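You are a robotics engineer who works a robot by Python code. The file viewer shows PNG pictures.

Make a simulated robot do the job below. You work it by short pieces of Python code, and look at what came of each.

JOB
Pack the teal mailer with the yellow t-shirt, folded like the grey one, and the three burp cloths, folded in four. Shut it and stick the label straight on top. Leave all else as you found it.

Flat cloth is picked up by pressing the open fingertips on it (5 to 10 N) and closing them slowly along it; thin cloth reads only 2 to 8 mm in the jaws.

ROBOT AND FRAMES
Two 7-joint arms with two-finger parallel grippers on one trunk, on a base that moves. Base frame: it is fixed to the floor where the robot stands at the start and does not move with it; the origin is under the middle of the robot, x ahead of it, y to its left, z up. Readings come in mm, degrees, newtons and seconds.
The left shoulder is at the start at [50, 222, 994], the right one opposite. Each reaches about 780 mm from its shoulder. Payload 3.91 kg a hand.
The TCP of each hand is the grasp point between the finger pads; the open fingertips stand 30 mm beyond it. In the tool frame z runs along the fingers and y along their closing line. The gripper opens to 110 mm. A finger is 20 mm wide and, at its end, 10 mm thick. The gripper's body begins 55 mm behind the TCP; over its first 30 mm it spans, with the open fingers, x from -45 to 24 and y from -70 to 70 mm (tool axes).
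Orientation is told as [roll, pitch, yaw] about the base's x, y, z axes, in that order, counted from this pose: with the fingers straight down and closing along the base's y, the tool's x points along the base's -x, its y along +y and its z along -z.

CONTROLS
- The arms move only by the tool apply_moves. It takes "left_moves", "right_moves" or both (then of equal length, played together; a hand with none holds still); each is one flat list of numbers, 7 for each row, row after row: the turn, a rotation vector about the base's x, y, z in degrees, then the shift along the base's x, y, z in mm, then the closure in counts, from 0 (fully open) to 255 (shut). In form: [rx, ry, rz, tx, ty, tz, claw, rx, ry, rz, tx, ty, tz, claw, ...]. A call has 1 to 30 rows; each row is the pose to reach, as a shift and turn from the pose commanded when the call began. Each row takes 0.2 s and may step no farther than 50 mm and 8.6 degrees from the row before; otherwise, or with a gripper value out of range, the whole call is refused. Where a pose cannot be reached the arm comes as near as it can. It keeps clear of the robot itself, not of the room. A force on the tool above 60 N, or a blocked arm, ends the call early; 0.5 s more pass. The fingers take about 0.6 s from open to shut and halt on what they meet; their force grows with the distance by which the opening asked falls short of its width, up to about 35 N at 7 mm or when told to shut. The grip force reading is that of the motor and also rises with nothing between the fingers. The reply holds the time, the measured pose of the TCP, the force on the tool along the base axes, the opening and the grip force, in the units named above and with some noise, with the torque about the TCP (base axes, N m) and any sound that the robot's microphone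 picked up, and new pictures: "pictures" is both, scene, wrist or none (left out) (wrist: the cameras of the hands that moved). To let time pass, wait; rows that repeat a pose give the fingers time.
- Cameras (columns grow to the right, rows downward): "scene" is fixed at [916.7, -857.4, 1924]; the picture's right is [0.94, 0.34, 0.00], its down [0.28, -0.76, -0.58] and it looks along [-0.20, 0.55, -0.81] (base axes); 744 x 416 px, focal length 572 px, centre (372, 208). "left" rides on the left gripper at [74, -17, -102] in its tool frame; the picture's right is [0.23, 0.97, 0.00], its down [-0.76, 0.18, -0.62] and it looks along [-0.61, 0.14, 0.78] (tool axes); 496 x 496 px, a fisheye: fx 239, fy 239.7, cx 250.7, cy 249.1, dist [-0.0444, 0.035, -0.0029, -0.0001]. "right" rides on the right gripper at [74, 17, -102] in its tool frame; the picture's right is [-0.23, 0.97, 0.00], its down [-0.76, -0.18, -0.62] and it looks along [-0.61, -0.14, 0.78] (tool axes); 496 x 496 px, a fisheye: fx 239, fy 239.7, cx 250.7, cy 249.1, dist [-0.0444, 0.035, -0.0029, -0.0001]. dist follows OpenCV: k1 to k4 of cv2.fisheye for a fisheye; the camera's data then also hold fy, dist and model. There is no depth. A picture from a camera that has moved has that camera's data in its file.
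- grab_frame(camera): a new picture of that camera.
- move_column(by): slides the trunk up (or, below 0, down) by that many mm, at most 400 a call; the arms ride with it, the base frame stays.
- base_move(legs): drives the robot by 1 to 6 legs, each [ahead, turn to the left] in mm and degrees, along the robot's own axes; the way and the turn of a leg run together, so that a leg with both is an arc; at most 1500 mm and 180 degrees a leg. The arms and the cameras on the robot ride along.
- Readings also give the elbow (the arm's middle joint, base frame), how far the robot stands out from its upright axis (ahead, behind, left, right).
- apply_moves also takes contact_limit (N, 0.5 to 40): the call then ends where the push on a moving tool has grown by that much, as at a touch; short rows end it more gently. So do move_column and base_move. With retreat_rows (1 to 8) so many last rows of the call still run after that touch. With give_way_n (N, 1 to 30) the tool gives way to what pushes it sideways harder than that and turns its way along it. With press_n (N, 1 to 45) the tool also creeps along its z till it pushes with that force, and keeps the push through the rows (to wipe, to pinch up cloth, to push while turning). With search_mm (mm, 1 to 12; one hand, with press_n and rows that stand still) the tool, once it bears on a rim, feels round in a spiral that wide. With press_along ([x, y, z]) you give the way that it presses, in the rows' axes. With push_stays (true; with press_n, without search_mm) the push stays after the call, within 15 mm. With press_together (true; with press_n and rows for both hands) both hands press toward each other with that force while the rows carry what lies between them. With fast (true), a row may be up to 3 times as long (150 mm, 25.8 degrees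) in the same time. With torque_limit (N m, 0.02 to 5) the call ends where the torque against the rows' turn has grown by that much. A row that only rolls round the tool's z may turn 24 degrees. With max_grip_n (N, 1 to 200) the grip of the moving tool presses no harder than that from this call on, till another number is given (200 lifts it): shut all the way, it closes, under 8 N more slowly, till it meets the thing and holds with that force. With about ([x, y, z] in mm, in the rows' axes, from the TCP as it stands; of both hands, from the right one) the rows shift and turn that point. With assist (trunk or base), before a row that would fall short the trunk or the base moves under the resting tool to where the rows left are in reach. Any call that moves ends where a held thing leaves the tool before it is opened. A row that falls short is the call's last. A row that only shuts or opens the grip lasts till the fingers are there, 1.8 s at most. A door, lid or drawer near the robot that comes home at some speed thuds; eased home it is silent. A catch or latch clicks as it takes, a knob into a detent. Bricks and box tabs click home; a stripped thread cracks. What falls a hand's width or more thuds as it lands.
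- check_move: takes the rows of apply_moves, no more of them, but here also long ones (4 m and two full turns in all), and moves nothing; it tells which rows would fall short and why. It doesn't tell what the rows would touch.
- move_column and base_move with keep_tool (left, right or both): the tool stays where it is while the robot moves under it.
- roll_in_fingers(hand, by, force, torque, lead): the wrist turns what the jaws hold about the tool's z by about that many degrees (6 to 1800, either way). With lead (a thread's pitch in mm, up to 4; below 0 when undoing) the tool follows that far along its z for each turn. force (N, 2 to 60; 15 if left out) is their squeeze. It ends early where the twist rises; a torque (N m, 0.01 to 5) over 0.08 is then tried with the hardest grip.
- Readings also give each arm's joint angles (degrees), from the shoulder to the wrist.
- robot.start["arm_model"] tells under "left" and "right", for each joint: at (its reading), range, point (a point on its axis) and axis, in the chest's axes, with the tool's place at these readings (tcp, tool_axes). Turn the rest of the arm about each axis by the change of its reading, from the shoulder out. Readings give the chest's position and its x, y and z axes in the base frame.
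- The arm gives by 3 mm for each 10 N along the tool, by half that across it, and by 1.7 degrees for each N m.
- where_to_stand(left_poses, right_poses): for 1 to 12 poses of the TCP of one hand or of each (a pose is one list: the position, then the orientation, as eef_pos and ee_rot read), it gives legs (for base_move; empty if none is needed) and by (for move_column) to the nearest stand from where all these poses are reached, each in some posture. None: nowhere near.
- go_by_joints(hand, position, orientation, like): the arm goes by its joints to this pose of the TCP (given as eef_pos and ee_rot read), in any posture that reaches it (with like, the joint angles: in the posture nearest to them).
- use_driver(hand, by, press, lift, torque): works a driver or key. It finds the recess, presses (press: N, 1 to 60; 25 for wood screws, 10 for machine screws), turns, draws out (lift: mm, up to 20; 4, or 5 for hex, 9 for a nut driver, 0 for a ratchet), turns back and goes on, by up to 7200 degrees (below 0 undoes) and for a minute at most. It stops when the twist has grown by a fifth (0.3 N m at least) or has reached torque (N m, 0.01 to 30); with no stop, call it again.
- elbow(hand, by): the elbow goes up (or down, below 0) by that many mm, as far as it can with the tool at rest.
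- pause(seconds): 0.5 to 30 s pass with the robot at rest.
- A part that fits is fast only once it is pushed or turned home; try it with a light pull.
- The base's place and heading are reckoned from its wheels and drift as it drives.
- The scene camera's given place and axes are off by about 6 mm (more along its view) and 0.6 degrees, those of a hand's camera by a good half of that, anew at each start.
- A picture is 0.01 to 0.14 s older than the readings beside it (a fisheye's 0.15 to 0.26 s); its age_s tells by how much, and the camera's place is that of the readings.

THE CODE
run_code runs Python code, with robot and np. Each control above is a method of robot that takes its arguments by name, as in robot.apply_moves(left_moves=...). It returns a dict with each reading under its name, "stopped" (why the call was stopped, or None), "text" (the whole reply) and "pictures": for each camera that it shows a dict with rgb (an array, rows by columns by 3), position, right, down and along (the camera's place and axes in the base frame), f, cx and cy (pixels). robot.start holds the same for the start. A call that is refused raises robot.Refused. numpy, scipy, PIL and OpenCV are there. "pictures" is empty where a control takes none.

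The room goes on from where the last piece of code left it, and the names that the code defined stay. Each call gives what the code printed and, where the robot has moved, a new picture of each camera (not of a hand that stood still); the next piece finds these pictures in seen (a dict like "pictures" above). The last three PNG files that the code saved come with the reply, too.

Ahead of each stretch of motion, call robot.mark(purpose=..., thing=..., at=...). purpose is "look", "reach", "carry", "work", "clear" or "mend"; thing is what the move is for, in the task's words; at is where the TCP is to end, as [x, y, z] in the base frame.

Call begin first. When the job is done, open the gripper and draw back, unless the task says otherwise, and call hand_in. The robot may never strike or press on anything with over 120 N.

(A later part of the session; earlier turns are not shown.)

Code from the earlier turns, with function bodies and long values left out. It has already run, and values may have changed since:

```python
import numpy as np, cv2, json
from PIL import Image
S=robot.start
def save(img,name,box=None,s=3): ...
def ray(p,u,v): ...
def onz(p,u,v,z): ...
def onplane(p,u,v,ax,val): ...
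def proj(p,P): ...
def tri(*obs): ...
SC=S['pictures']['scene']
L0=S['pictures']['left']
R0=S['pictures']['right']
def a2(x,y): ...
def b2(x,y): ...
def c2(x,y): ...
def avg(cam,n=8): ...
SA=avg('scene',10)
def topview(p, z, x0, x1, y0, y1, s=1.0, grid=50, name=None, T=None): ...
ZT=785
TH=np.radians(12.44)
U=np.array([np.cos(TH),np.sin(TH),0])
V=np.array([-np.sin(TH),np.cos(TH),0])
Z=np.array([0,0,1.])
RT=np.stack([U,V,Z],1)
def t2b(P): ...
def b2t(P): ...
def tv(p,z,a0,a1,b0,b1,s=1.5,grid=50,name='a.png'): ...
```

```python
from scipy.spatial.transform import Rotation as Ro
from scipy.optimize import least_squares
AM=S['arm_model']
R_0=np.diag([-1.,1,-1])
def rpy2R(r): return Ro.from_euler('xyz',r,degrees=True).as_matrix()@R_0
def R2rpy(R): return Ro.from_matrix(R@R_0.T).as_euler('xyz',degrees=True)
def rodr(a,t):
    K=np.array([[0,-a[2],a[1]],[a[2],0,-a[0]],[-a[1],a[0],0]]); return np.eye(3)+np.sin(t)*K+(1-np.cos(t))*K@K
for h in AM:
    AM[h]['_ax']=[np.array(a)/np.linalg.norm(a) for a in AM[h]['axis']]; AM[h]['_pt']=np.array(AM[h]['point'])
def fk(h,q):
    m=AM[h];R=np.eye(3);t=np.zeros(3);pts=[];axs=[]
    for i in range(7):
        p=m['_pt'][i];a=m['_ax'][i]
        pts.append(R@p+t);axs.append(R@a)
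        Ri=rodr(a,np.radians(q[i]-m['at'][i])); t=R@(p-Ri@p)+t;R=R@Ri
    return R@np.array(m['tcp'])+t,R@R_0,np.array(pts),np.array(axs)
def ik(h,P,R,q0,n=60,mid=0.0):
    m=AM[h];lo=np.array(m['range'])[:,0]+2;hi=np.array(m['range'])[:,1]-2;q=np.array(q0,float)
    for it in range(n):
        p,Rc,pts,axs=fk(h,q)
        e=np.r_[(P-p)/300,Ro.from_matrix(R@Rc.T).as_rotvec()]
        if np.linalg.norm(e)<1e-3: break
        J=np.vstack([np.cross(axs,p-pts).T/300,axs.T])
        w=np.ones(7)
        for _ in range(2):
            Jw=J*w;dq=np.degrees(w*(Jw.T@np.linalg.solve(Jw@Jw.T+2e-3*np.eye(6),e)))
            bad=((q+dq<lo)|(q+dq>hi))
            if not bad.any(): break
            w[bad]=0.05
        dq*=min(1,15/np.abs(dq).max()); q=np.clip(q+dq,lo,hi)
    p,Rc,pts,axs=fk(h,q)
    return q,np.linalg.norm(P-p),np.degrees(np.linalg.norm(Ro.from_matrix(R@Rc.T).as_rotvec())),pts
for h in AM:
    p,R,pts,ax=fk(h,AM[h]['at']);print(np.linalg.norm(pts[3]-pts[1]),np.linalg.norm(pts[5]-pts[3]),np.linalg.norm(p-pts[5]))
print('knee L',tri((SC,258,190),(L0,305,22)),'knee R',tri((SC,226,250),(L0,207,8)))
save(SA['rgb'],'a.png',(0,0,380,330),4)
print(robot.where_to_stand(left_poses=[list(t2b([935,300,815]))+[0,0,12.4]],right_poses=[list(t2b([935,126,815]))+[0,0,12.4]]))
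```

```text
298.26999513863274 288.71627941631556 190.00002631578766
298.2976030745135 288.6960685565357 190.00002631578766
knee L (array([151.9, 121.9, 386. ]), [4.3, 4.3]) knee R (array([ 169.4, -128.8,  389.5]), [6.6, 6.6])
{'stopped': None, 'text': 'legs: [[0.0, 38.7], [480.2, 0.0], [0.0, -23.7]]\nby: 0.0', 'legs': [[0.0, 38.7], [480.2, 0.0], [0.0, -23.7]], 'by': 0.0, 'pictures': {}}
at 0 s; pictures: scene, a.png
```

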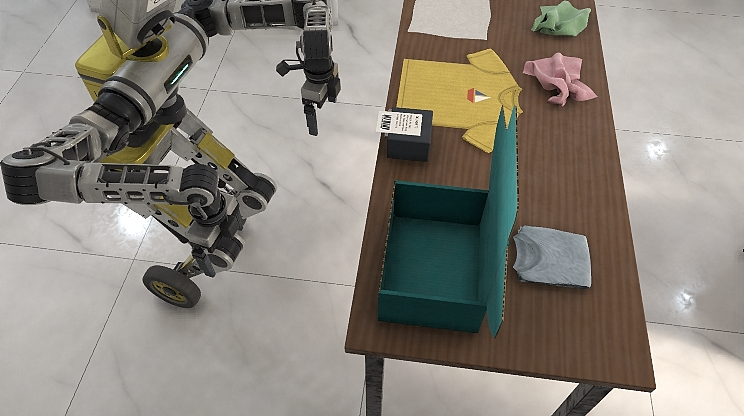

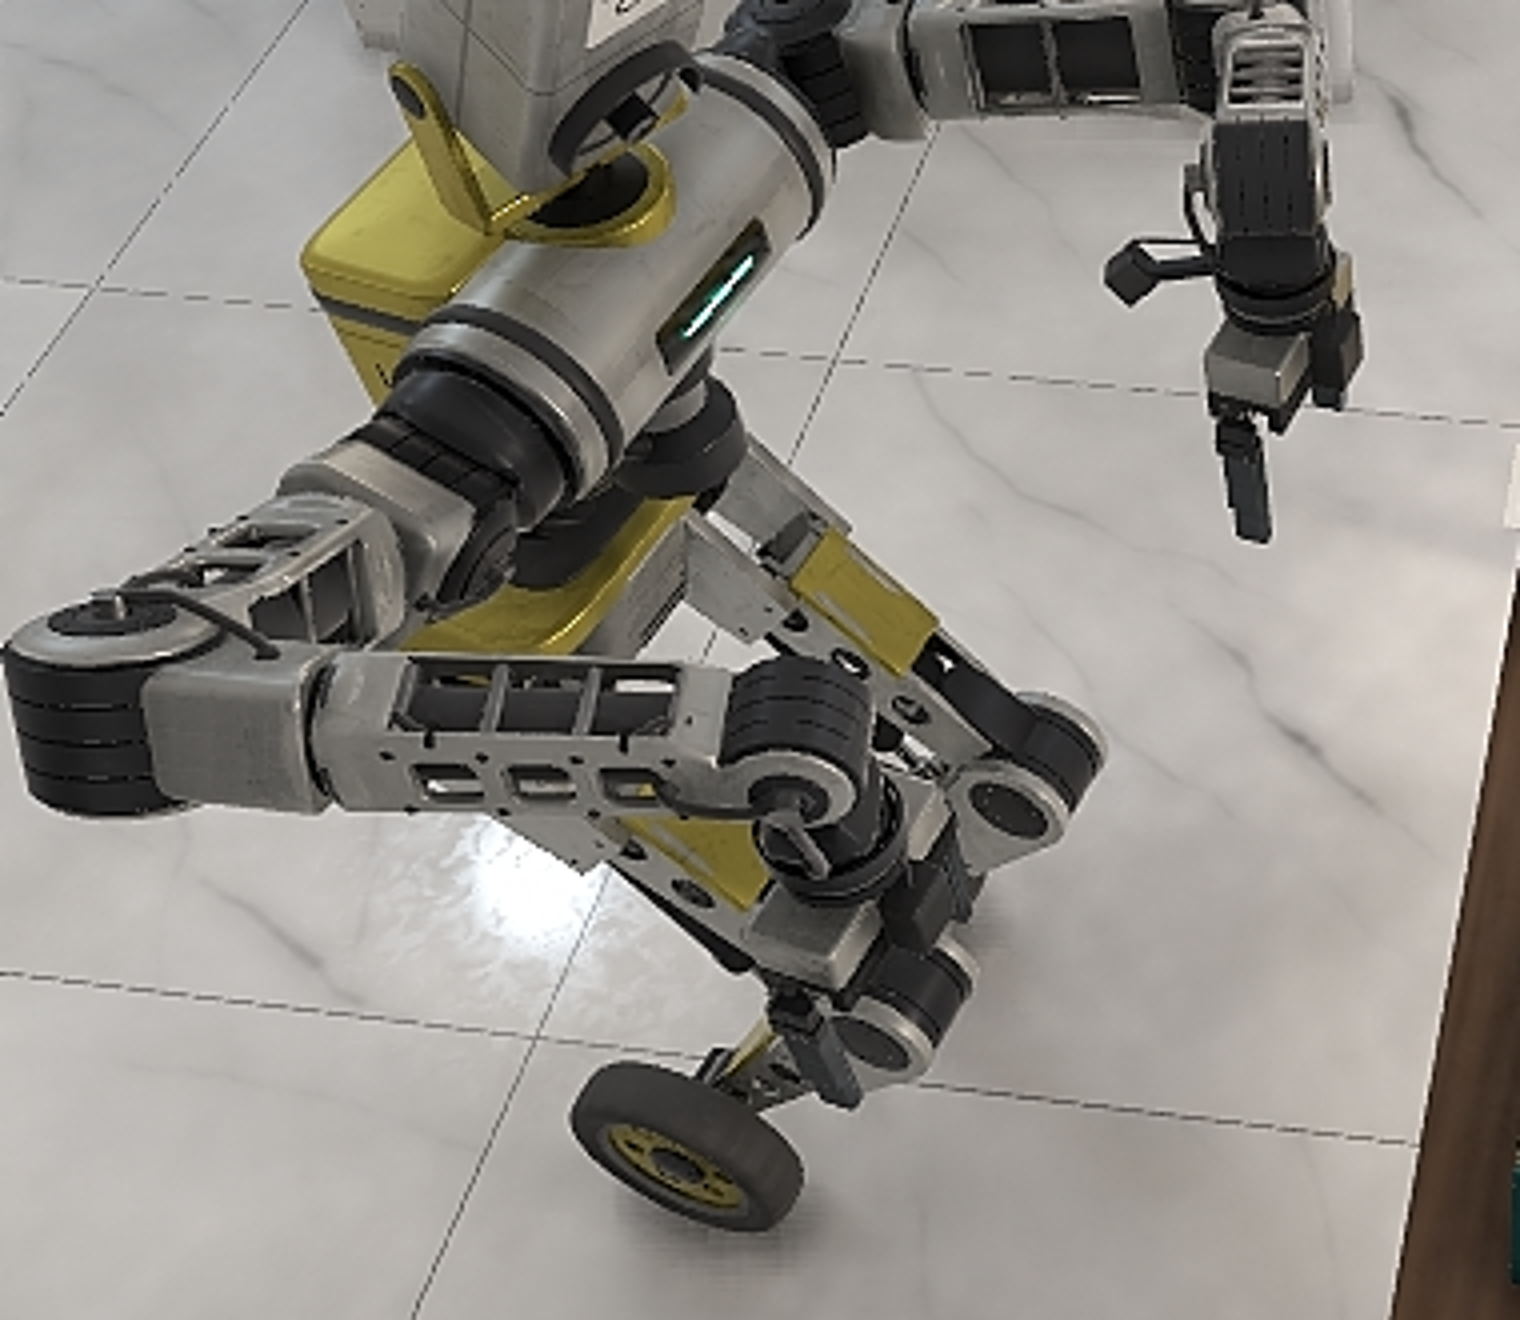

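```python
def Rx(d): return Ro.from_euler('x',d,degrees=True).as_matrix()
def Ry(d): return Ro.from_euler('y',d,degrees=True).as_matrix()
def Rz(d): return Ro.from_euler('z',d,degrees=True).as_matrix()
def hand(yaw,tilt=0,tdir=0):
    """table-frame tool orientation: yaw; fingers lean by tilt toward heading tdir"""
    ax=np.array([np.sin(np.radians(tdir)),-np.cos(np.radians(tdir)),0])
    return Ro.from_rotvec(ax*np.radians(tilt)).as_matrix()@Rz(yaw)@R_0
def sols(h,P,R,stand,n=40,seed=0):
    a,b,hd,zc=stand; Rc=Rz(hd); Pc=Rc.T@(np.array(P,float)-[a,b,zc]); Rr=Rc.T@R
    rng=np.random.default_rng(seed); rg=np.array(AM[h]['range']); out=[]
    for i in range(n):
        q0=rng.uniform(rg[:,0],rg[:,1]); q0[0]=rng.uniform(0,140); q0[1]=rng.uniform(0,80)
        q,e,er,pts=ik(h,Pc,Rr,q0,80)
        if e<2 and er<1:
            marg=np.minimum(q-rg[:,0],rg[:,1]-q).min()
            out.append((marg,q,Rc@pts[3]+[a,b,zc]))
    out.sort(key=lambda t:-t[0]); return out
def show(h,P,R,stand,k=4):
    o=sols(h,P,R,stand); print(h,np.round(P),len(o))
    for m,q,e in o[:k]: print('   ',round(m),q.round(),e.round())
ST=(420,260,0,1124)
show('left',[650,318,930],hand(-90),ST,6); show('right',[650,108,930],hand(90),ST,6)
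show('left',[650,318,815],hand(-90),ST); show('right',[650,108,815],hand(90),ST)
show('left',[575,245,1185],hand(-60),ST); show('right',[680,60,1185],hand(120),ST)
show('left',[867,411,830],hand(-60),ST); show('right',[972,229,830],hand(120),ST)
def drive(p,legs):
    x,y,h=p
    for s,t in legs:
        if abs(t)<1e-6: x+=s*np.cos(np.radians(h));y+=s*np.sin(np.radians(h))
        else:
            r=s/np.radians(t); x+=r*(np.sin(np.radians(h+t))-np.sin(np.radians(h))); y+=-r*(np.cos(np.radians(h+t))-np.cos(np.radians(h))); h+=t
    return np.array([x,y,h])
p0=np.r_[b2t([0.9,-1.4,0])[:2],0.2-12.44]
f=lambda v: drive(p0,[(v[0],v[1]),(v[0],v[2])])-[420,260,0]
r=least_squares(f,[250,60,-50]);print(r.x,r.fun)
```

```text
left [650 318 930] 24
    5 [ 112.   21. -109.  139.  -83.   68. -157.] [ 735.  572. 1227.]
    5 [ 156.   -9. -137.  139.  -31.   20.  162.] [ 604.  424. 1384.]
    5 [ 156.   -9. -138.  139.  -31.   20.  161.] [ 603.  424. 1384.]
    5 [  74.   24.  -78.  139.  -96.  104. -157.] [ 741.  583. 1052.]
    5 [ 157.   -9. -138.  139.  -27.   20.  158.] [ 599.  420. 1385.]
    5 [ 157.  -10. -138.  139.  -27.   20.  158.] [ 599.  419. 1386.]
right [650 108 930] 0
left [650 318 815] 15
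    11 [ 101.   12. -128.  133. -108.   56. -147.] [ 761.  527. 1170.]
    11 [  50.   27.  -84.  133.   55. -103.   10.] [682. 599. 950.]
    11 [ 62.  27. -95. 133.  60. -94.  16.] [712. 600. 995.]
    11 [  83.   22. -113.  133.   67.  -76.   25.] [ 749.  578. 1081.]
right [650 108 815] 25
    2 [  30.   47.  -63.  142. -130.  106.  170.] [ 587. -166.  940.]
    2 [ 108.   29. -143.  142. -117.   51. -155.] [ 727.  -97. 1193.]
    2 [  30.   47.  -63.  142. -130.  106.  170.] [ 587. -166.  940.]
    2 [  24.   44.  -57.  142. -133.  109.  166.] [ 572. -157.  923.]
left [ 575  245 1185] 16
    26 [ 144.   12.  -77.  112.  -33.   89. -135.] [ 641.  526. 1364.]
    22 [ 137.   10.  -72.  112.  -37.   93. -129.] [ 666.  517. 1346.]
    22 [ 148.   13.  -81.  112.  -30.   87. -138.] [ 624.  529. 1375.]
    22 [ 136.   10.  -71.  112.  -38.   93. -128.] [ 670.  516. 1343.]
right [ 680   60 1185] 20
    12 [ 158.   53. -111.  120.  -39.  102.  125.] [ 551. -188. 1302.]
    12 [ 155.   53. -108.  120.  -40.  103.  126.] [ 557. -189. 1297.]
    11 [ 151.   54. -103.  120.  140. -104.  -52.] [ 566. -191. 1290.]
    11 [ 159.   52. -113.  120.  -38.  101.  124.] [ 546. -186. 1305.]
left [867 411 830] 10
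    41 [  86.   37. -105.   97.   85.  -74.    2.] [ 719.  645. 1102.]
    39 [  83.   37. -101.   97.   83.  -76.    2.] [ 717.  647. 1092.]
    38 [  89.   36. -109.   97.   87.  -71.    2.] [ 722.  642. 1115.]
    35 [  91.   35. -112.   97.   88.  -69.    2.] [ 723.  639. 1123.]
right [972 229 830] 19
    27 [ 79.   4. -93.  50. -96.  81. 107.] [ 763.   35. 1069.]
    27 [ 81.   4. -97.  50.  88. -79. -73.] [ 765.   36. 1077.]
    27 [  75.    4.  -82.   50. -106.   86.  106.] [ 758.   36. 1048.]
    27 [ 82.   4. -99.  50.  90. -78. -73.] [ 765.   37. 1081.]
[266.77453594  82.1824819  -69.9424819 ] [0. 0. 0.]
at 0 s; pictures: none, as the robot has not moved
```

```python
ST=(395,260,0,1124)
f=lambda v: drive(p0,[(v[0],v[1]),(v[0],v[2])])-[395,260,0]
lg=least_squares(f,[250,60,-50]).x;print(lg)
LAST=[S]
def rep(r,keys=('eef_pos','ee_rot','ft_force','grip_width','grasp_force','joint angles')):
    LAST[0]=r
    print('t',r['t'],'stopped',r['stopped'],'base',r['robot x, y, heading'],'chest',r['chest position'])
    for h in('left','right'):
        print('  ',h,'T',b2t(r[h+'_eef_pos']).round(1),'F',b2t(r[h+'_ft_force']).round(1),'w',r[h+'_grip_width'],'g',r[h+'_grasp_force'],'q',np.round(r[h+'_joint angles']),'el',b2t(r[h+'_elbow']).round())
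    ex=[l for l in r['text'].split('\n') if not any(l.startswith(k) for k in('t:','left_','right_','trunk travel','robot x','stands out','chest '))]
    if ex: print('   >',' | '.join(ex))
def mark(p,thing,Pt): robot.mark(purpose=p,thing=thing,at=[float(x) for x in t2b(Pt).round()])
like={}
for h,P,yw in(('left',[690,318,985],-90),('right',[690,108,985],90)):
    o=[s for s in sols(h,P,hand(yw),ST,60) if s[1][5]<0 and s[1][1]<85]
    o.sort(key=lambda s:abs(s[1][5]+90)); like[h]=o[0][1]; print(h,o[0])
```

```text
[257.09337935  85.38264551 -73.14264551]
left (np.float64(17.480238694908593), array([ 95.73974998,  28.05484055, -84.30129689, 126.51976131,
        99.09515007, -93.73582571,   9.02883406]), array([ 715.40361089,  604.65046352, 1153.20609884]))
right (np.float64(8.71026241384493), array([104.86486755,  49.93753957, -93.27109263, 135.28973759,
       102.49059193, -88.97261254,  -5.0752851 ]), array([ 645.24392156, -177.11866537, 1175.91520016]))
at 0 s; pictures: none, as the robot has not moved
```

```python
mark('reach','yellow t-shirt',[690,318,985])
r=robot.move_column(by=130);rep(r)
r=robot.go_by_joints(hand='left',position=[295,58,985],orientation=[0,0,-90],like=[float(x) for x in like['left']]);rep(r)
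mark('reach','yellow t-shirt',[690,108,985])
r=robot.go_by_joints(hand='right',position=[295,-152,985],orientation=[0,0,90],like=[float(x) for x in like['right']]);rep(r)
```

```text
t 2.1 stopped None base [0.9, -1.4, 0.2] chest [0.1, -0.0, 1123.0]
   left T [ 463.4  -48.4 1077.4] F [-0.2 -1.3  0.4] w 110.0 g 0.0 q [  97.   17.  -72.   82.  -86.  111. -114.] el [ 393.  211. 1163.]
   right T [ 325.4 -447.6 1064.6] F [-1.  -1.3  0.1] w 110.0 g 0.1 q [-26. 125.  28.  98. 120. -84.  23.] el [  39. -482. 1275.]
t 7.9 stopped None base [0.9, -1.4, 0.2] chest [0.0, -0.0, 1124.8]
   left T [300.5  -6.4 985.1] F [0.5 0.7 0.7] w 110.0 g 0.0 q [ 94.  28. -83. 127.  98. -95.   9.] el [ 388.  268. 1148.]
   right T [ 325.3 -447.5 1065.2] F [-0.8 -1.3  0.4] w 110.0 g 0.1 q [-26. 125.  28.  98. 120. -84.  23.] el [  40. -482. 1276.]
t 12.7 stopped None base [0.9, -1.4, 0.2] chest [0.0, 0.0, 1123.6]
   left T [300.7  -6.6 985.1] F [-0.4  1.5  2. ] w 110.0 g 0.1 q [ 95.  28. -83. 127.  98. -95.   9.] el [ 388.  268. 1148.]
   right T [ 255.4 -211.7  985.2] F [-2.6 -1.8  0.7] w 110.0 g 0.0 q [102.  50. -90. 135. 102. -91.  -4.] el [ 153. -481. 1165.]
at 13 s; pictures: scene, right, left
```

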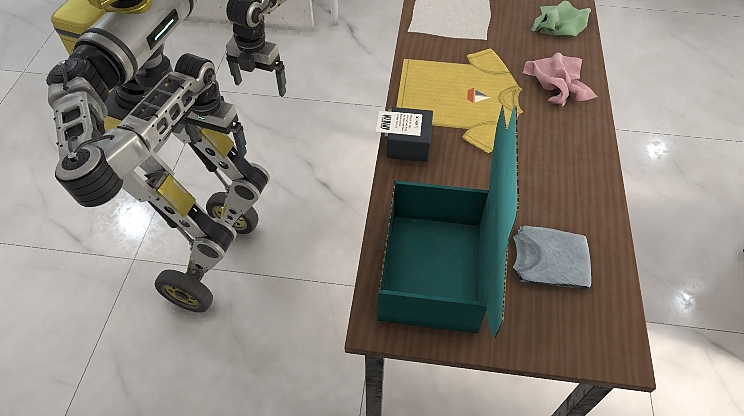

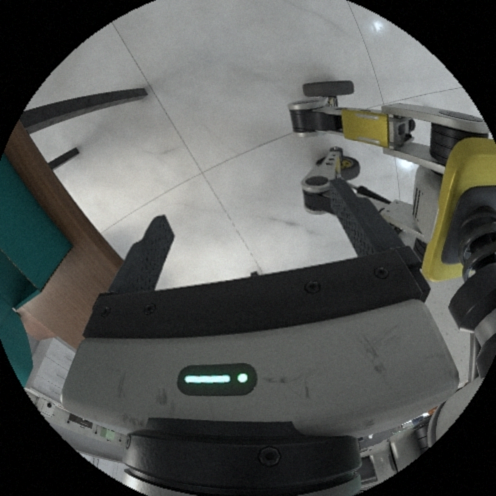

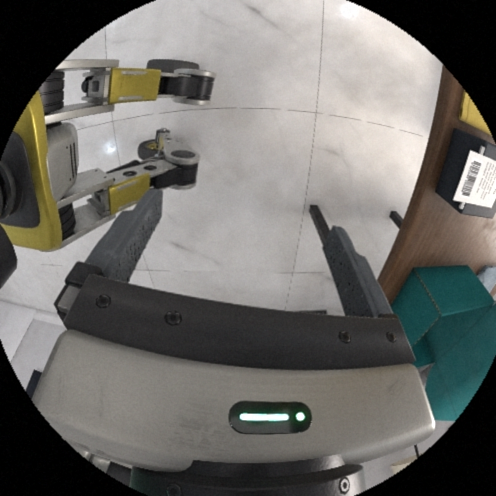

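```python
BOXL=avg('left',6);BOXR=avg('right',6)
save(BOXL['rgb'],'a.png',(370,110,496,440),4)
save(BOXR['rgb'],'b.png',(0,130,140,400),4)
mark('reach','yellow t-shirt',[690,108,985])
r=robot.base_move(legs=[[float(lg[0]),float(lg[1])],[float(lg[0]),float(lg[2])]]);rep(r)
print(b2t(r['robot x, y, heading'][:2]+[0]))
```

```text
t 20.0 stopped None base [315.0, 344.8, 13.6] chest [314.9, 342.7, 1123.6]
   left T [675.2 330.5 984.7] F [-1.4  2.6  0.1] w 110.0 g 0.1 q [ 94.  28. -83. 126.  99. -95.   9.] el [ 695.  618. 1147.]
   right T [679.4 120.6 984.9] F [-1.7 -1.3  0.2] w 110.0 g 0.0 q [101.  50. -90. 135. 102. -91.  -5.] el [ 642. -165. 1164.]
   > cut short: leg 1
[381.88029315 268.84843631   0.        ]
at 20 s; pictures: scene, right, left, a.png, b.png
```

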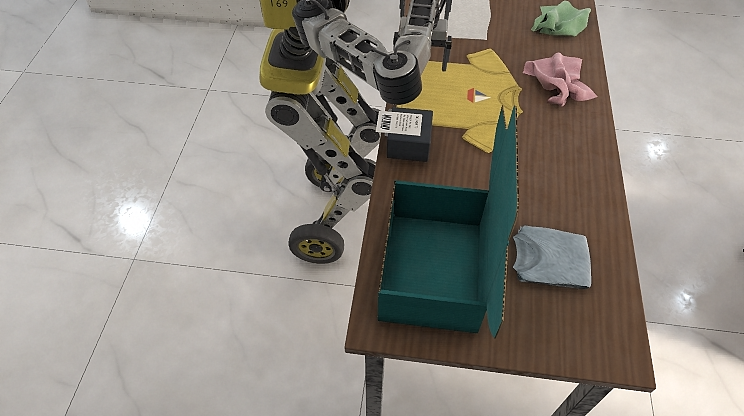

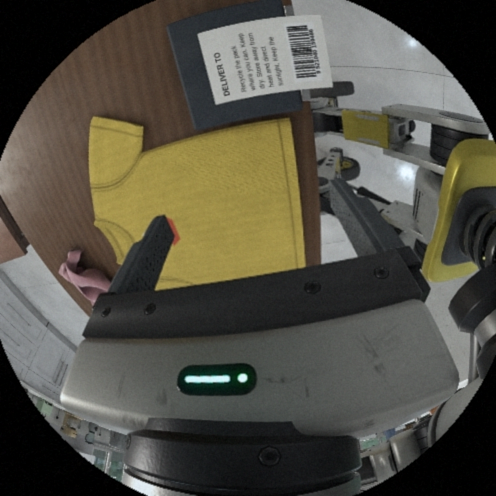

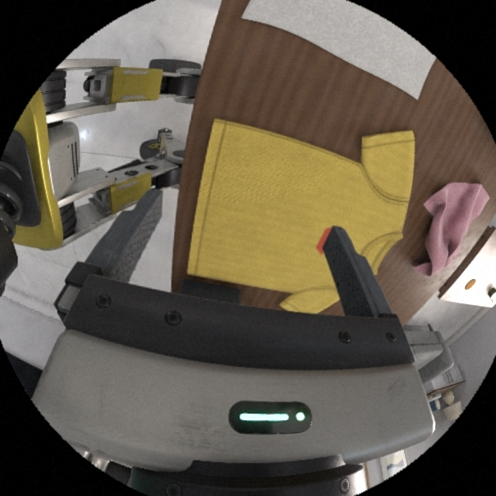

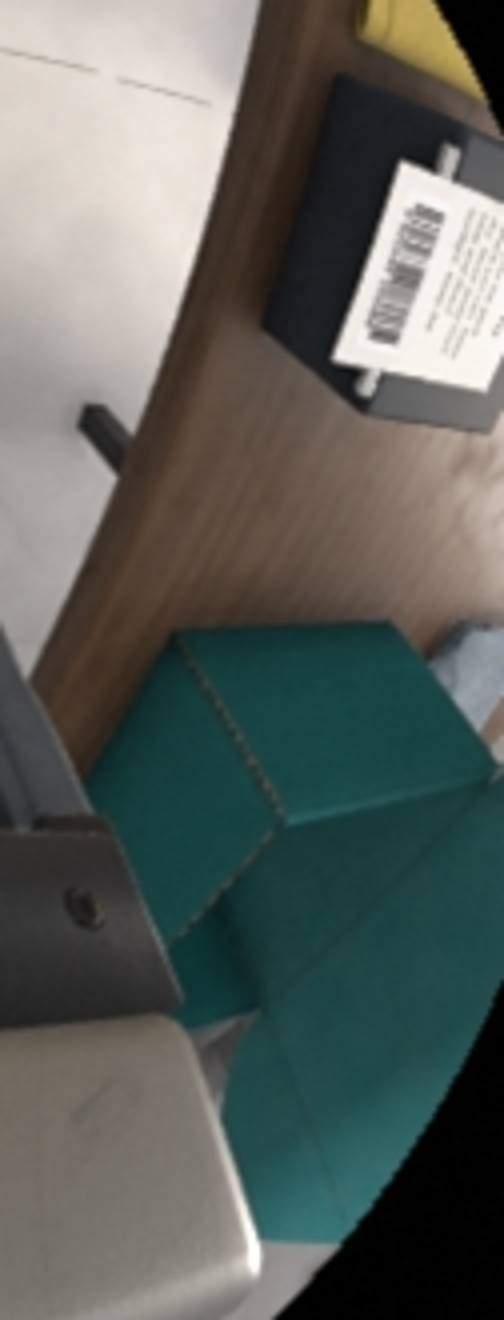

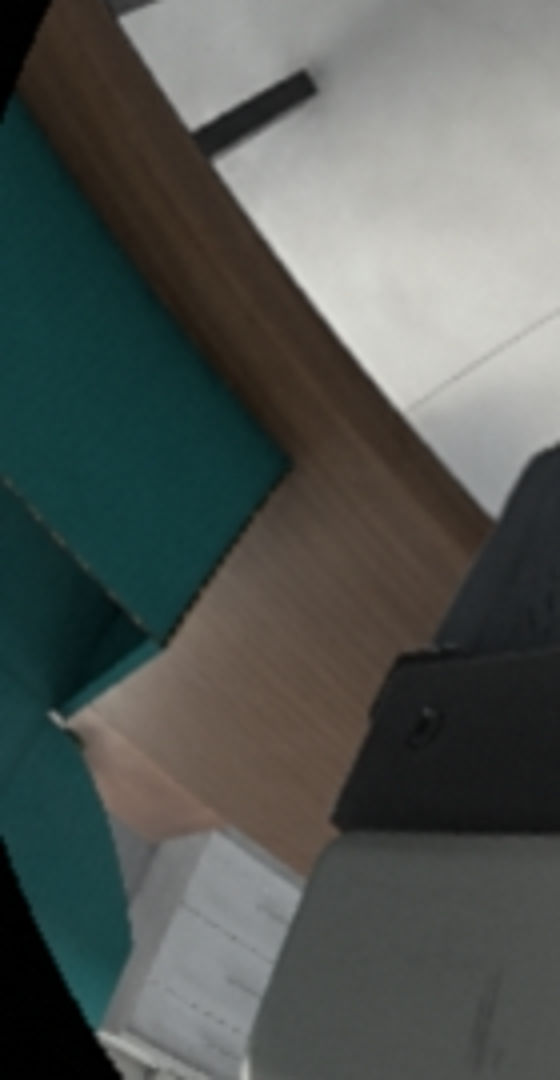

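```python
print(r['text'])
PL=avg('left',4);PR=avg('right',4)
save(PL['rgb'],'a.png',None,2.5);save(PR['rgb'],'b.png',None,2.5)
i1=tv(PL,ZT,570,1150,-80,600,1.2,50,None);i2=tv(PR,ZT,570,1150,-80,600,1.2,50,None)
Image.fromarray(np.hstack([i1,i2])).save('c.png')
```

```text
t: 20.0
left_eef_pos: [588.2, 468.2, 984.7]
left_ee_rot: [-0.2, -0.2, -76.4]
left_ft_force: [-1.9, 2.2, 0.1]
left_wrist_torque: [-0.42, -0.59, -0.13]
left_grip_width: 110.0
left_grasp_force: 0.1
left_joint angles: [94.4, 28.0, -83.0, 126.4, 98.7, -94.7, 9.0]
left_elbow: [546.0, 753.0, 1147.0]
right_eef_pos: [637.5, 264.1, 984.9]
right_ee_rot: [-0.1, 0.0, 103.7]
right_ft_force: [-1.4, -1.6, 0.2]
right_wrist_torque: [0.19, -0.33, -0.03]
right_grip_width: 110.0
right_grasp_force: 0.0
right_joint angles: [101.4, 50.1, -89.5, 135.4, 101.6, -91.3, -4.6]
right_elbow: [663.0, -23.0, 1164.0]
trunk travel left (down, up): [-366.0, 117.0]
robot x, y, heading: [315.0, 344.8, 13.6]
stands out: [380.0, 290.0, 400.0, 500.0]
chest position: [314.9, 342.7, 1123.6]
chest axes: [[0.9718, 0.2358, 0.0002], [-0.2358, 0.9718, -0.0001], [-0.0002, 0.0, 1.0]]
cut short: leg 1
at 20 s; pictures: a.png, b.png, c.png
```

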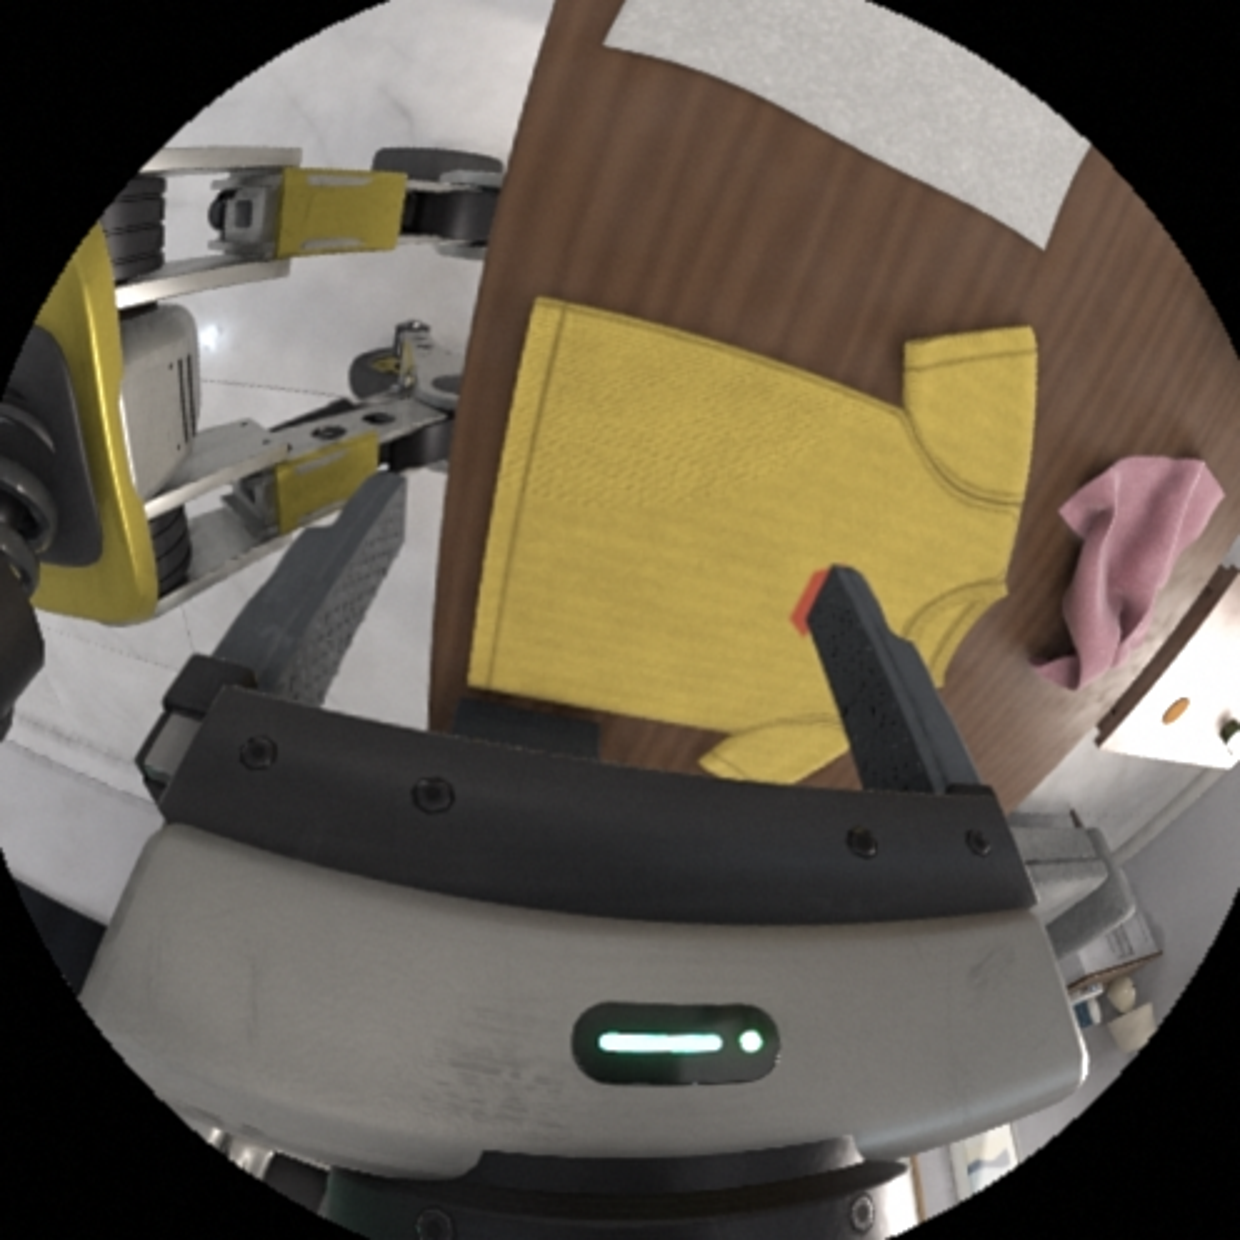

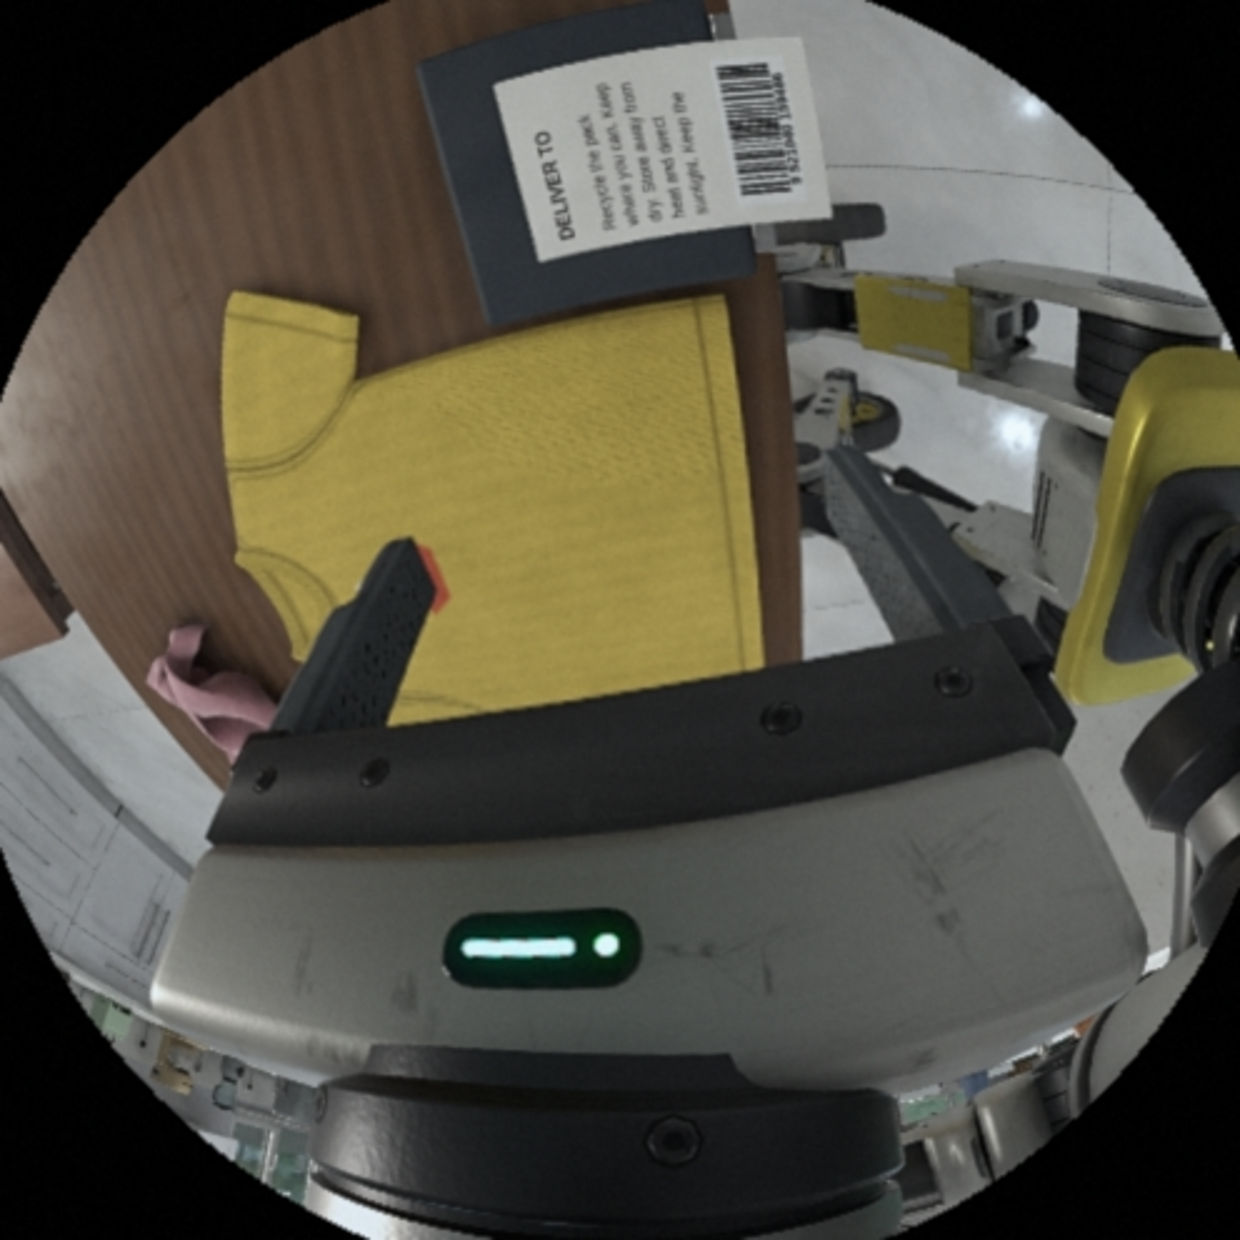

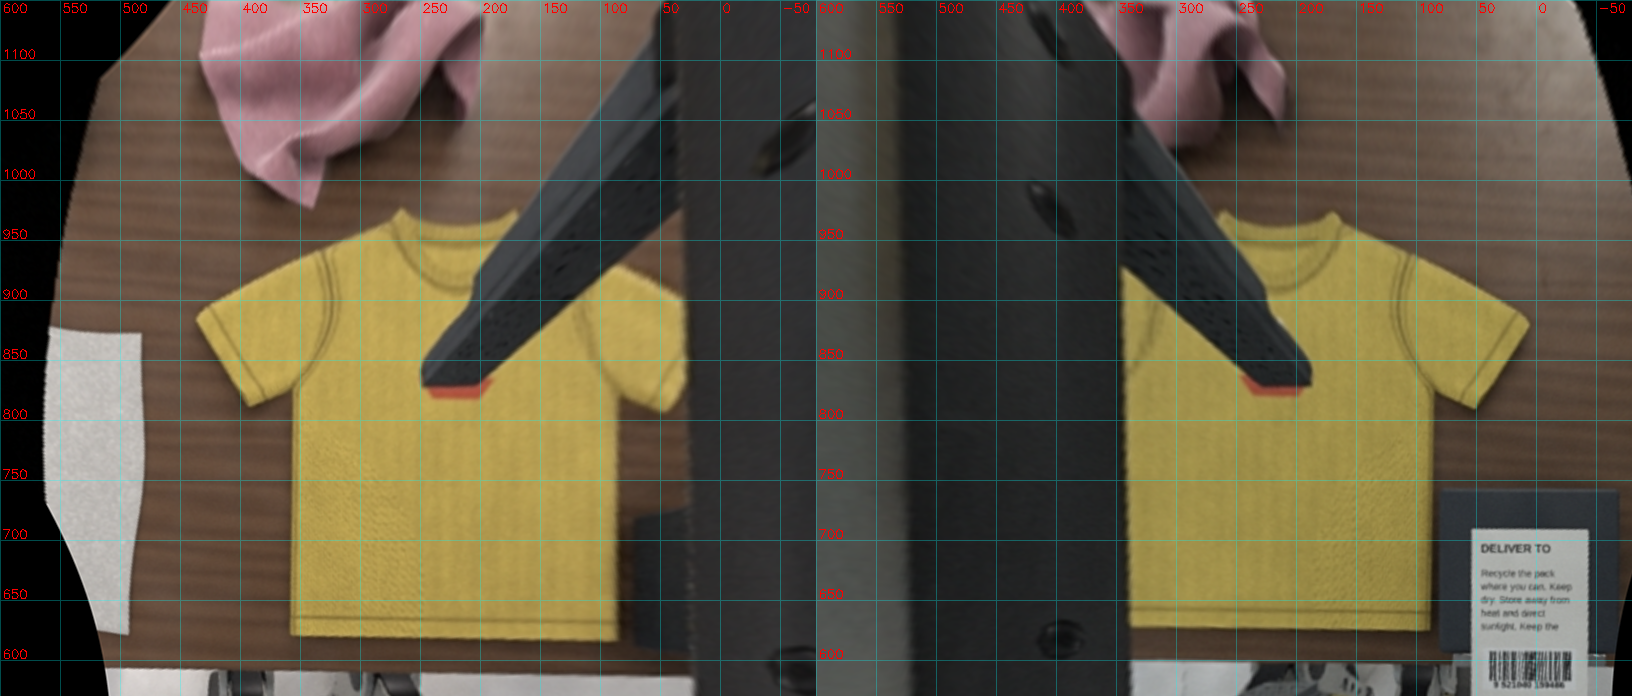

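```python
from scipy.interpolate import PchipInterpolator, CubicHermiteSpline
WCMD={'left':110.,'right':110.}
def cur(h):
    r=LAST[0]; return (b2t(r[h+'_eef_pos']), RT.T@rpy2R(r[h+'_ee_rot']), WCMD[h])
def cnt(w): return float(np.clip(round(255*(1-w/110.)),0,255))
def fill(h,keys):
    out=[cur(h)]
    for k in keys:
        k=list(k)+[None]*(3-len(k)); p=out[-1]
        out.append((np.array(k[0],float) if k[0] is not None else p[0], k[1] if k[1] is not None else p[1], k[2] if k[2] is not None else p[2]))
    return out
def plan(L=None,R=None,v=36,w=6.5,wv=30,minseg=None):
    """keys (P,R,width) -> per-row poses, both hands in step"""
    K={h:fill(h,k) for h,k in(('left',L),('right',R)) if k is not None}
    n=len(next(iter(K.values())))
    dt=np.zeros(n-1)
    for h,k in K.items():
        assert len(k)==n
        for i in range(n-1):
            d=np.linalg.norm(k[i+1][0]-k[i][0])/v; an=np.degrees(Ro.from_matrix(k[i+1][1]@k[i][1].T).magnitude())/w
            dt[i]=max(dt[i],d,an,abs(k[i+1][2]-k[i][2])/wv,0.3)
    if minseg is not None: dt=np.maximum(dt,minseg)
    dt[0]+=0.5;dt[-1]+=0.5
    T=np.r_[0,np.cumsum(dt)];N=int(np.ceil(T[-1]))
    F={}
    for h,k in K.items():
        Rm=k[len(k)//2][1]
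        Y=np.array([np.r_[p,Ro.from_matrix(Rr@Rm.T).as_rotvec(),ww] for p,Rr,ww in k])
        D=PchipInterpolator(T,Y).derivative()(T); D[0]*=0.4; D[-1]*=0.2
        F[h]=(CubicHermiteSpline(T,Y,D),Rm)
    while True:
        out={};ok=True
        for h,(f,Rm) in F.items():
            Y=f(np.linspace(0,T[-1],N+1)); ps=[(y[:3],Ro.from_rotvec(y[3:6]).as_matrix()@Rm,y[6]) for y in Y]
            for a,b in zip(ps,ps[1:]):
                if np.linalg.norm(a[0]-b[0])>48 or np.degrees(Ro.from_matrix(a[1]@b[1].T).magnitude())>8.3: ok=False
            out[h]=ps[1:]
        if ok: return out
        N+=1
def rows(h,ps,base=None):
    P0,R0,_=base or cur(h);o=[]
    for P,Rr,ww in ps:
        o+=list(t2b(np.degrees(Ro.from_matrix(Rr@R0.T).as_rotvec())))+list(t2b(P-P0))+[cnt(ww)]
    return [round(float(x),3) for x in o]
def chk(pl):
    n=len(next(iter(pl.values()))); idx=np.unique(np.linspace(0,n-1,min(n,30)).round().astype(int))
    c=robot.check_move(**{h+'_moves':rows(h,[ps[i] for i in idx]) for h,ps in pl.items()})
    print('check',n,'rows:',c['text']); return c
GAL=[]
def go(pl,quiet=False,**kw):
    n=len(next(iter(pl.values()))); k=int(np.ceil(n/30)); cuts=np.linspace(0,n,k+1).round().astype(int)
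    for i,j in zip(cuts,cuts[1:]):
        r=robot.apply_moves(**{h+'_moves':rows(h,ps[i:j]) for h,ps in pl.items()},**kw)
        LAST[0]=r
        for h,ps in pl.items(): WCMD[h]=ps[j-1][2]
        if r['stopped']: break
    if not quiet or r['stopped']: rep(r)
    return r
def snap(h,n=3):
    p=avg(h,n); p['pose']=cur(h)[:2] if h!='scene' else None; p['h']=h; p['base']=LAST[0]['robot x, y, heading']; p['w']=LAST[0].get(h+'_grip_width'); GAL.append(p); return p
for h,p in(('left',PL),('right',PR)):
    p['pose']=cur(h)[:2];p['h']=h;p['base']=LAST[0]['robot x, y, heading'];GAL.append(p)
pl=plan(L=[([660,335,880],hand(-90),50),([659,335,835],)],R=[([660,110,880],hand(90),50),([659,110,835],)])
c=chk(pl); print(c.keys())
```

```text
check 6 rows: every row is in reach
dict_keys(['stopped', 'text', 'every row is in reach', 'pictures'])
at 20 s; pictures: scene
```

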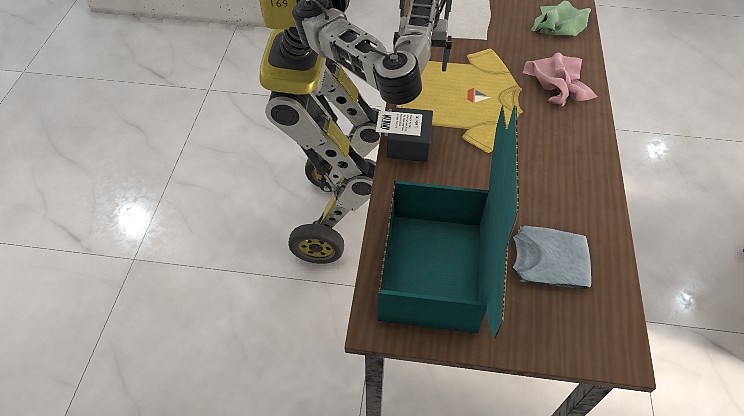

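```python
mark('reach','yellow t-shirt',[659,110,815])
r=go(pl)
PL=snap('left');PR=snap('right')
i1=tv(PL,ZT,580,780,230,430,4,25,None);i2=tv(PR,ZT,580,780,10,210,4,25,None)
Image.fromarray(np.hstack([i1,i2])).save('c.png')
```

```text
t 21.7 stopped None base [315.2, 344.9, 13.6] chest [315.3, 342.8, 1124.4]
   left T [659.4 335.  834.2] F [-0.3  1.7  0.4] w 49.8 g 0.1 q [  77.   28. -100.  127.   71.  -84.    9.] el [ 688.  620. 1061.]
   right T [659.3 110.  834.9] F [-3.2 -0.8  1.1] w 49.8 g 0.1 q [  82.   51. -106.  137.   69.  -79.   -0.] el [ 639. -171. 1089.]
   > left joints allow a turn about the tool's z of: [190.0, -180.0] | right joints allow a turn about the tool's z of: [180.0, -180.0]
at 22 s; pictures: scene, right, left, c.png
```

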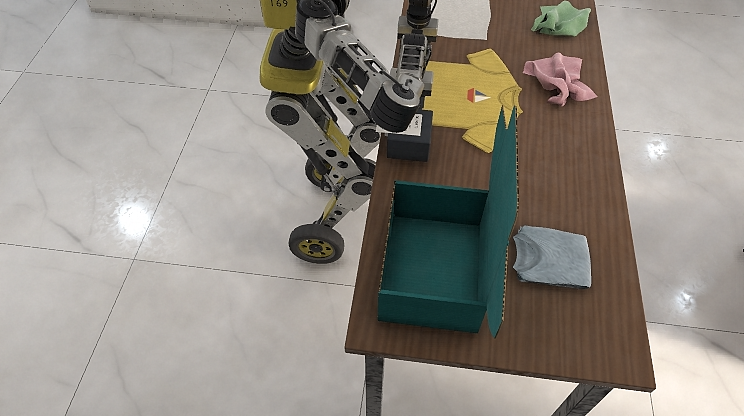

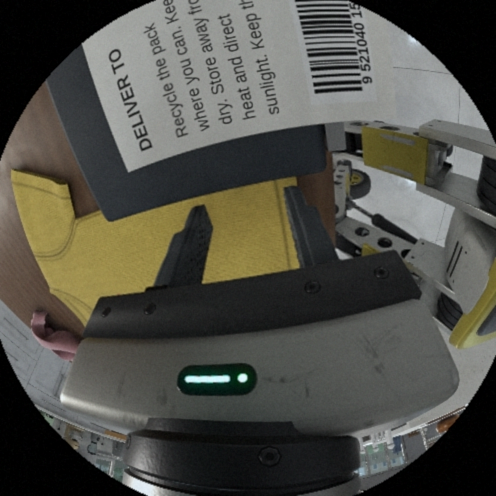

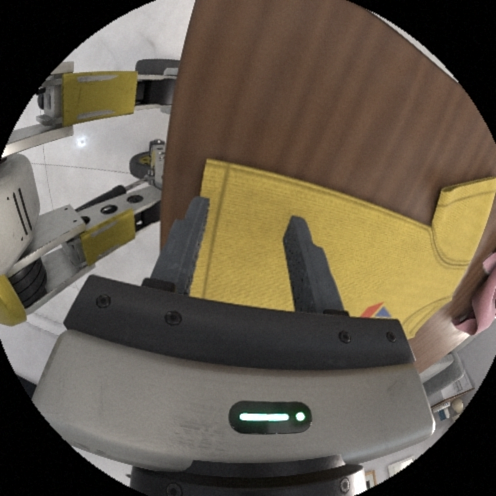

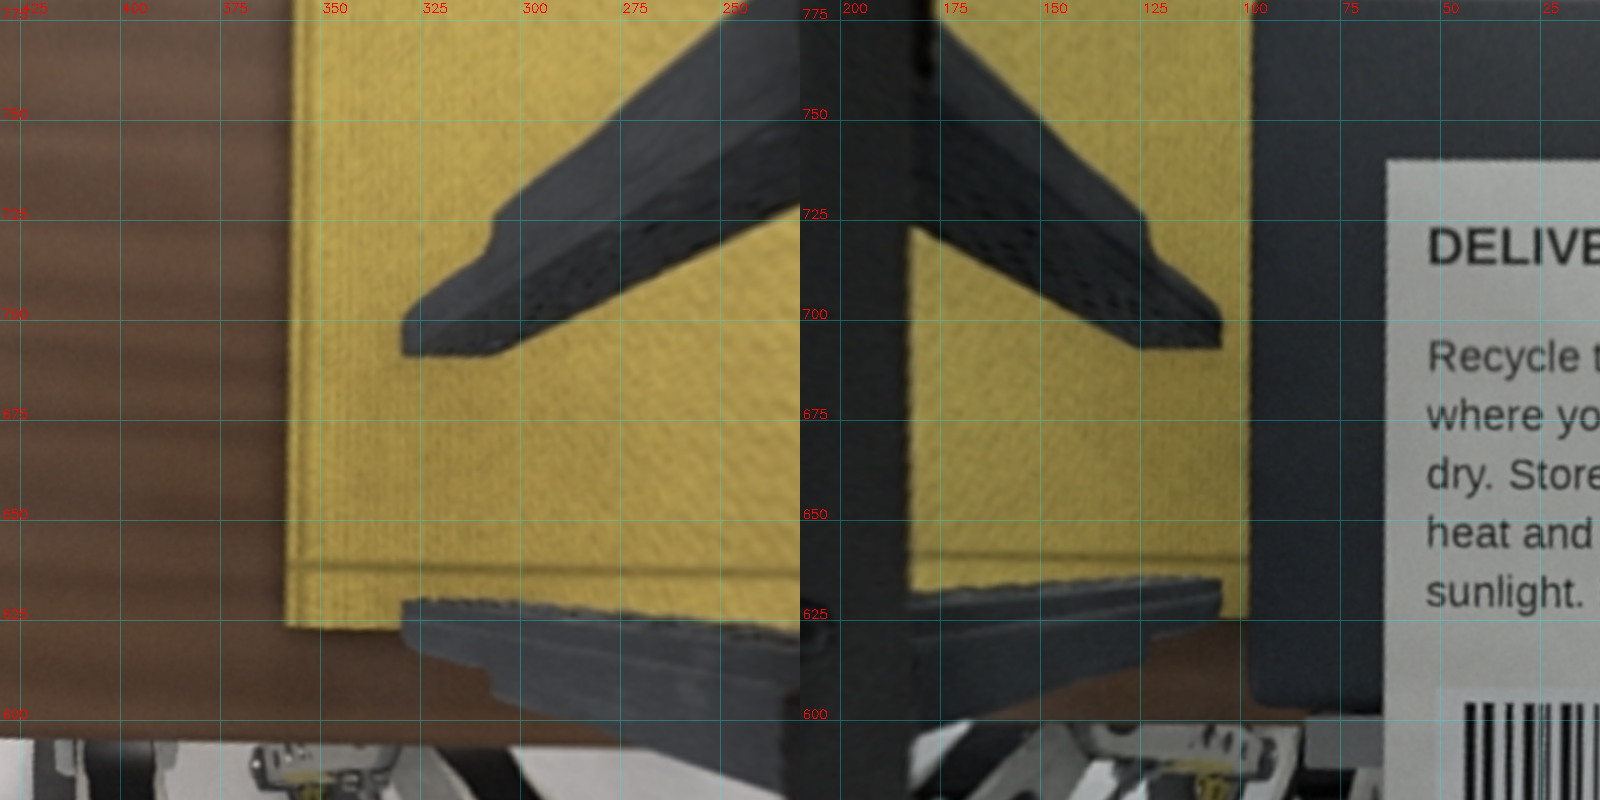

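```python
mark('reach','yellow t-shirt',[660,110,813])
pl={'left':[(np.array([660,337,825.]),hand(-90),50)]*2,'right':[(np.array([660,110,825.]),hand(90),50)]*2}
r=go(pl,press_n=7); print(r['text'])
```

```text
t 22.6 stopped None base [315.2, 344.9, 13.6] chest [315.3, 342.7, 1124.4]
   left T [660.2 336.8 821.6] F [-2.3  3.   0.5] w 49.8 g 0.2 q [  76.   29. -102.  126.   69.  -83.    9.] el [ 686.  621. 1055.]
   right T [659.9 110.  828.3] F [-1.6 -2.4  0.8] w 49.8 g 0.1 q [  81.   51. -107.  136.   68.  -78.   -0.] el [ 639. -170. 1086.]
   > left joints allow a turn about the tool's z of: [190.0, -180.0] | right joints allow a turn about the tool's z of: [180.0, -180.0]
t: 22.6
left_eef_pos: [572.1, 471.1, 821.6]
left_ee_rot: [0.3, 0.0, -77.6]
left_ft_force: [-2.9, 2.4, 0.5]
left_wrist_torque: [-0.41, -0.74, -0.04]
left_grip_width: 49.8
left_grasp_force: 0.2
left_joint angles: [75.9, 28.7, -101.8, 126.3, 68.7, -82.9, 9.1]
left_elbow: [536.0, 754.0, 1055.0]
right_eef_pos: [620.7, 249.6, 828.3]
right_ee_rot: [0.0, 0.1, 102.5]
right_ft_force: [-1.0, -2.7, 0.8]
right_wrist_torque: [0.39, -0.19, -0.19]
right_grip_width: 49.8
right_grasp_force: 0.1
right_joint angles: [80.6, 51.0, -106.9, 136.2, 68.0, -78.1, -0.5]
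right_elbow: [661.0, -28.0, 1086.0]
left joints allow a turn about the tool's z of: [190.0, -180.0]
right joints allow a turn about the tool's z of: [180.0, -180.0]
trunk travel left (down, up): [-366.0, 117.0]
robot x, y, heading: [315.2, 344.9, 13.6]
stands out: [380.0, 290.0, 410.0, 510.0]
chest position: [315.3, 342.7, 1124.4]
chest axes: [[0.9719, 0.2355, 0.0], [-0.2355, 0.9719, 0.0], [0.0, 0.0, 1.0]]
at 23 s; pictures: scene, right, left
```

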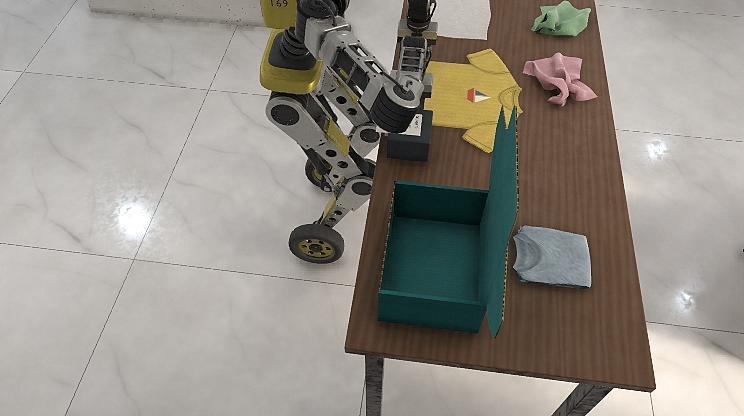

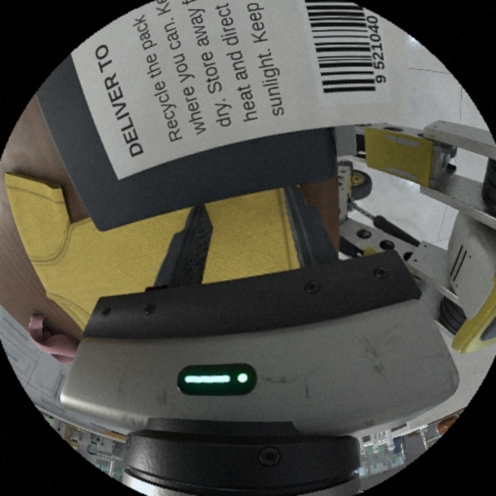

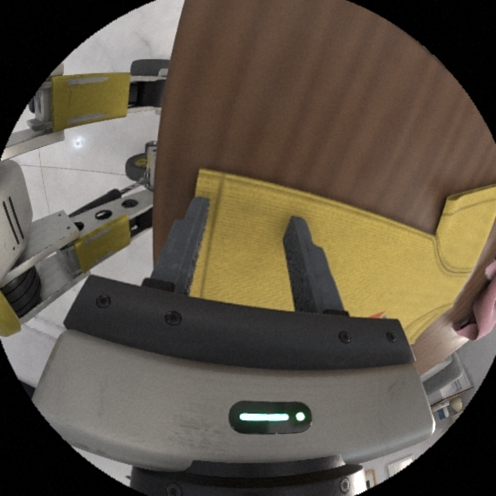

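```python
pl={h:[cur(h)]*8 for h in('left','right')}
r=go(pl,press_n=7); print([l for l in r['text'].split('\n') if 'mean' in l or 'press' in l])
```

```text
t 24.5 stopped None base [315.2, 344.9, 13.6] chest [315.1, 342.7, 1124.4]
   left T [660.  336.6 812.6] F [-1.   4.2  6.3] w 49.8 g 0.1 q [  75.   28. -102.  125.   67.  -82.    9.] el [ 685.  620. 1050.]
   right T [659.8 109.6 817.9] F [-2.9 -1.5  1.2] w 49.8 g 0.0 q [  79.   51. -108.  135.   66.  -77.   -1.] el [ 639. -169. 1080.]
   > left joints allow a turn about the tool's z of: [190.0, -180.0] | right joints allow a turn about the tool's z of: [180.0, -180.0]
['left_mean force: [-2.27, 3.2, 3.8]', 'right_mean force: [-1.71, -2.69, 1.3]']
at 25 s; pictures: scene, right, left
```

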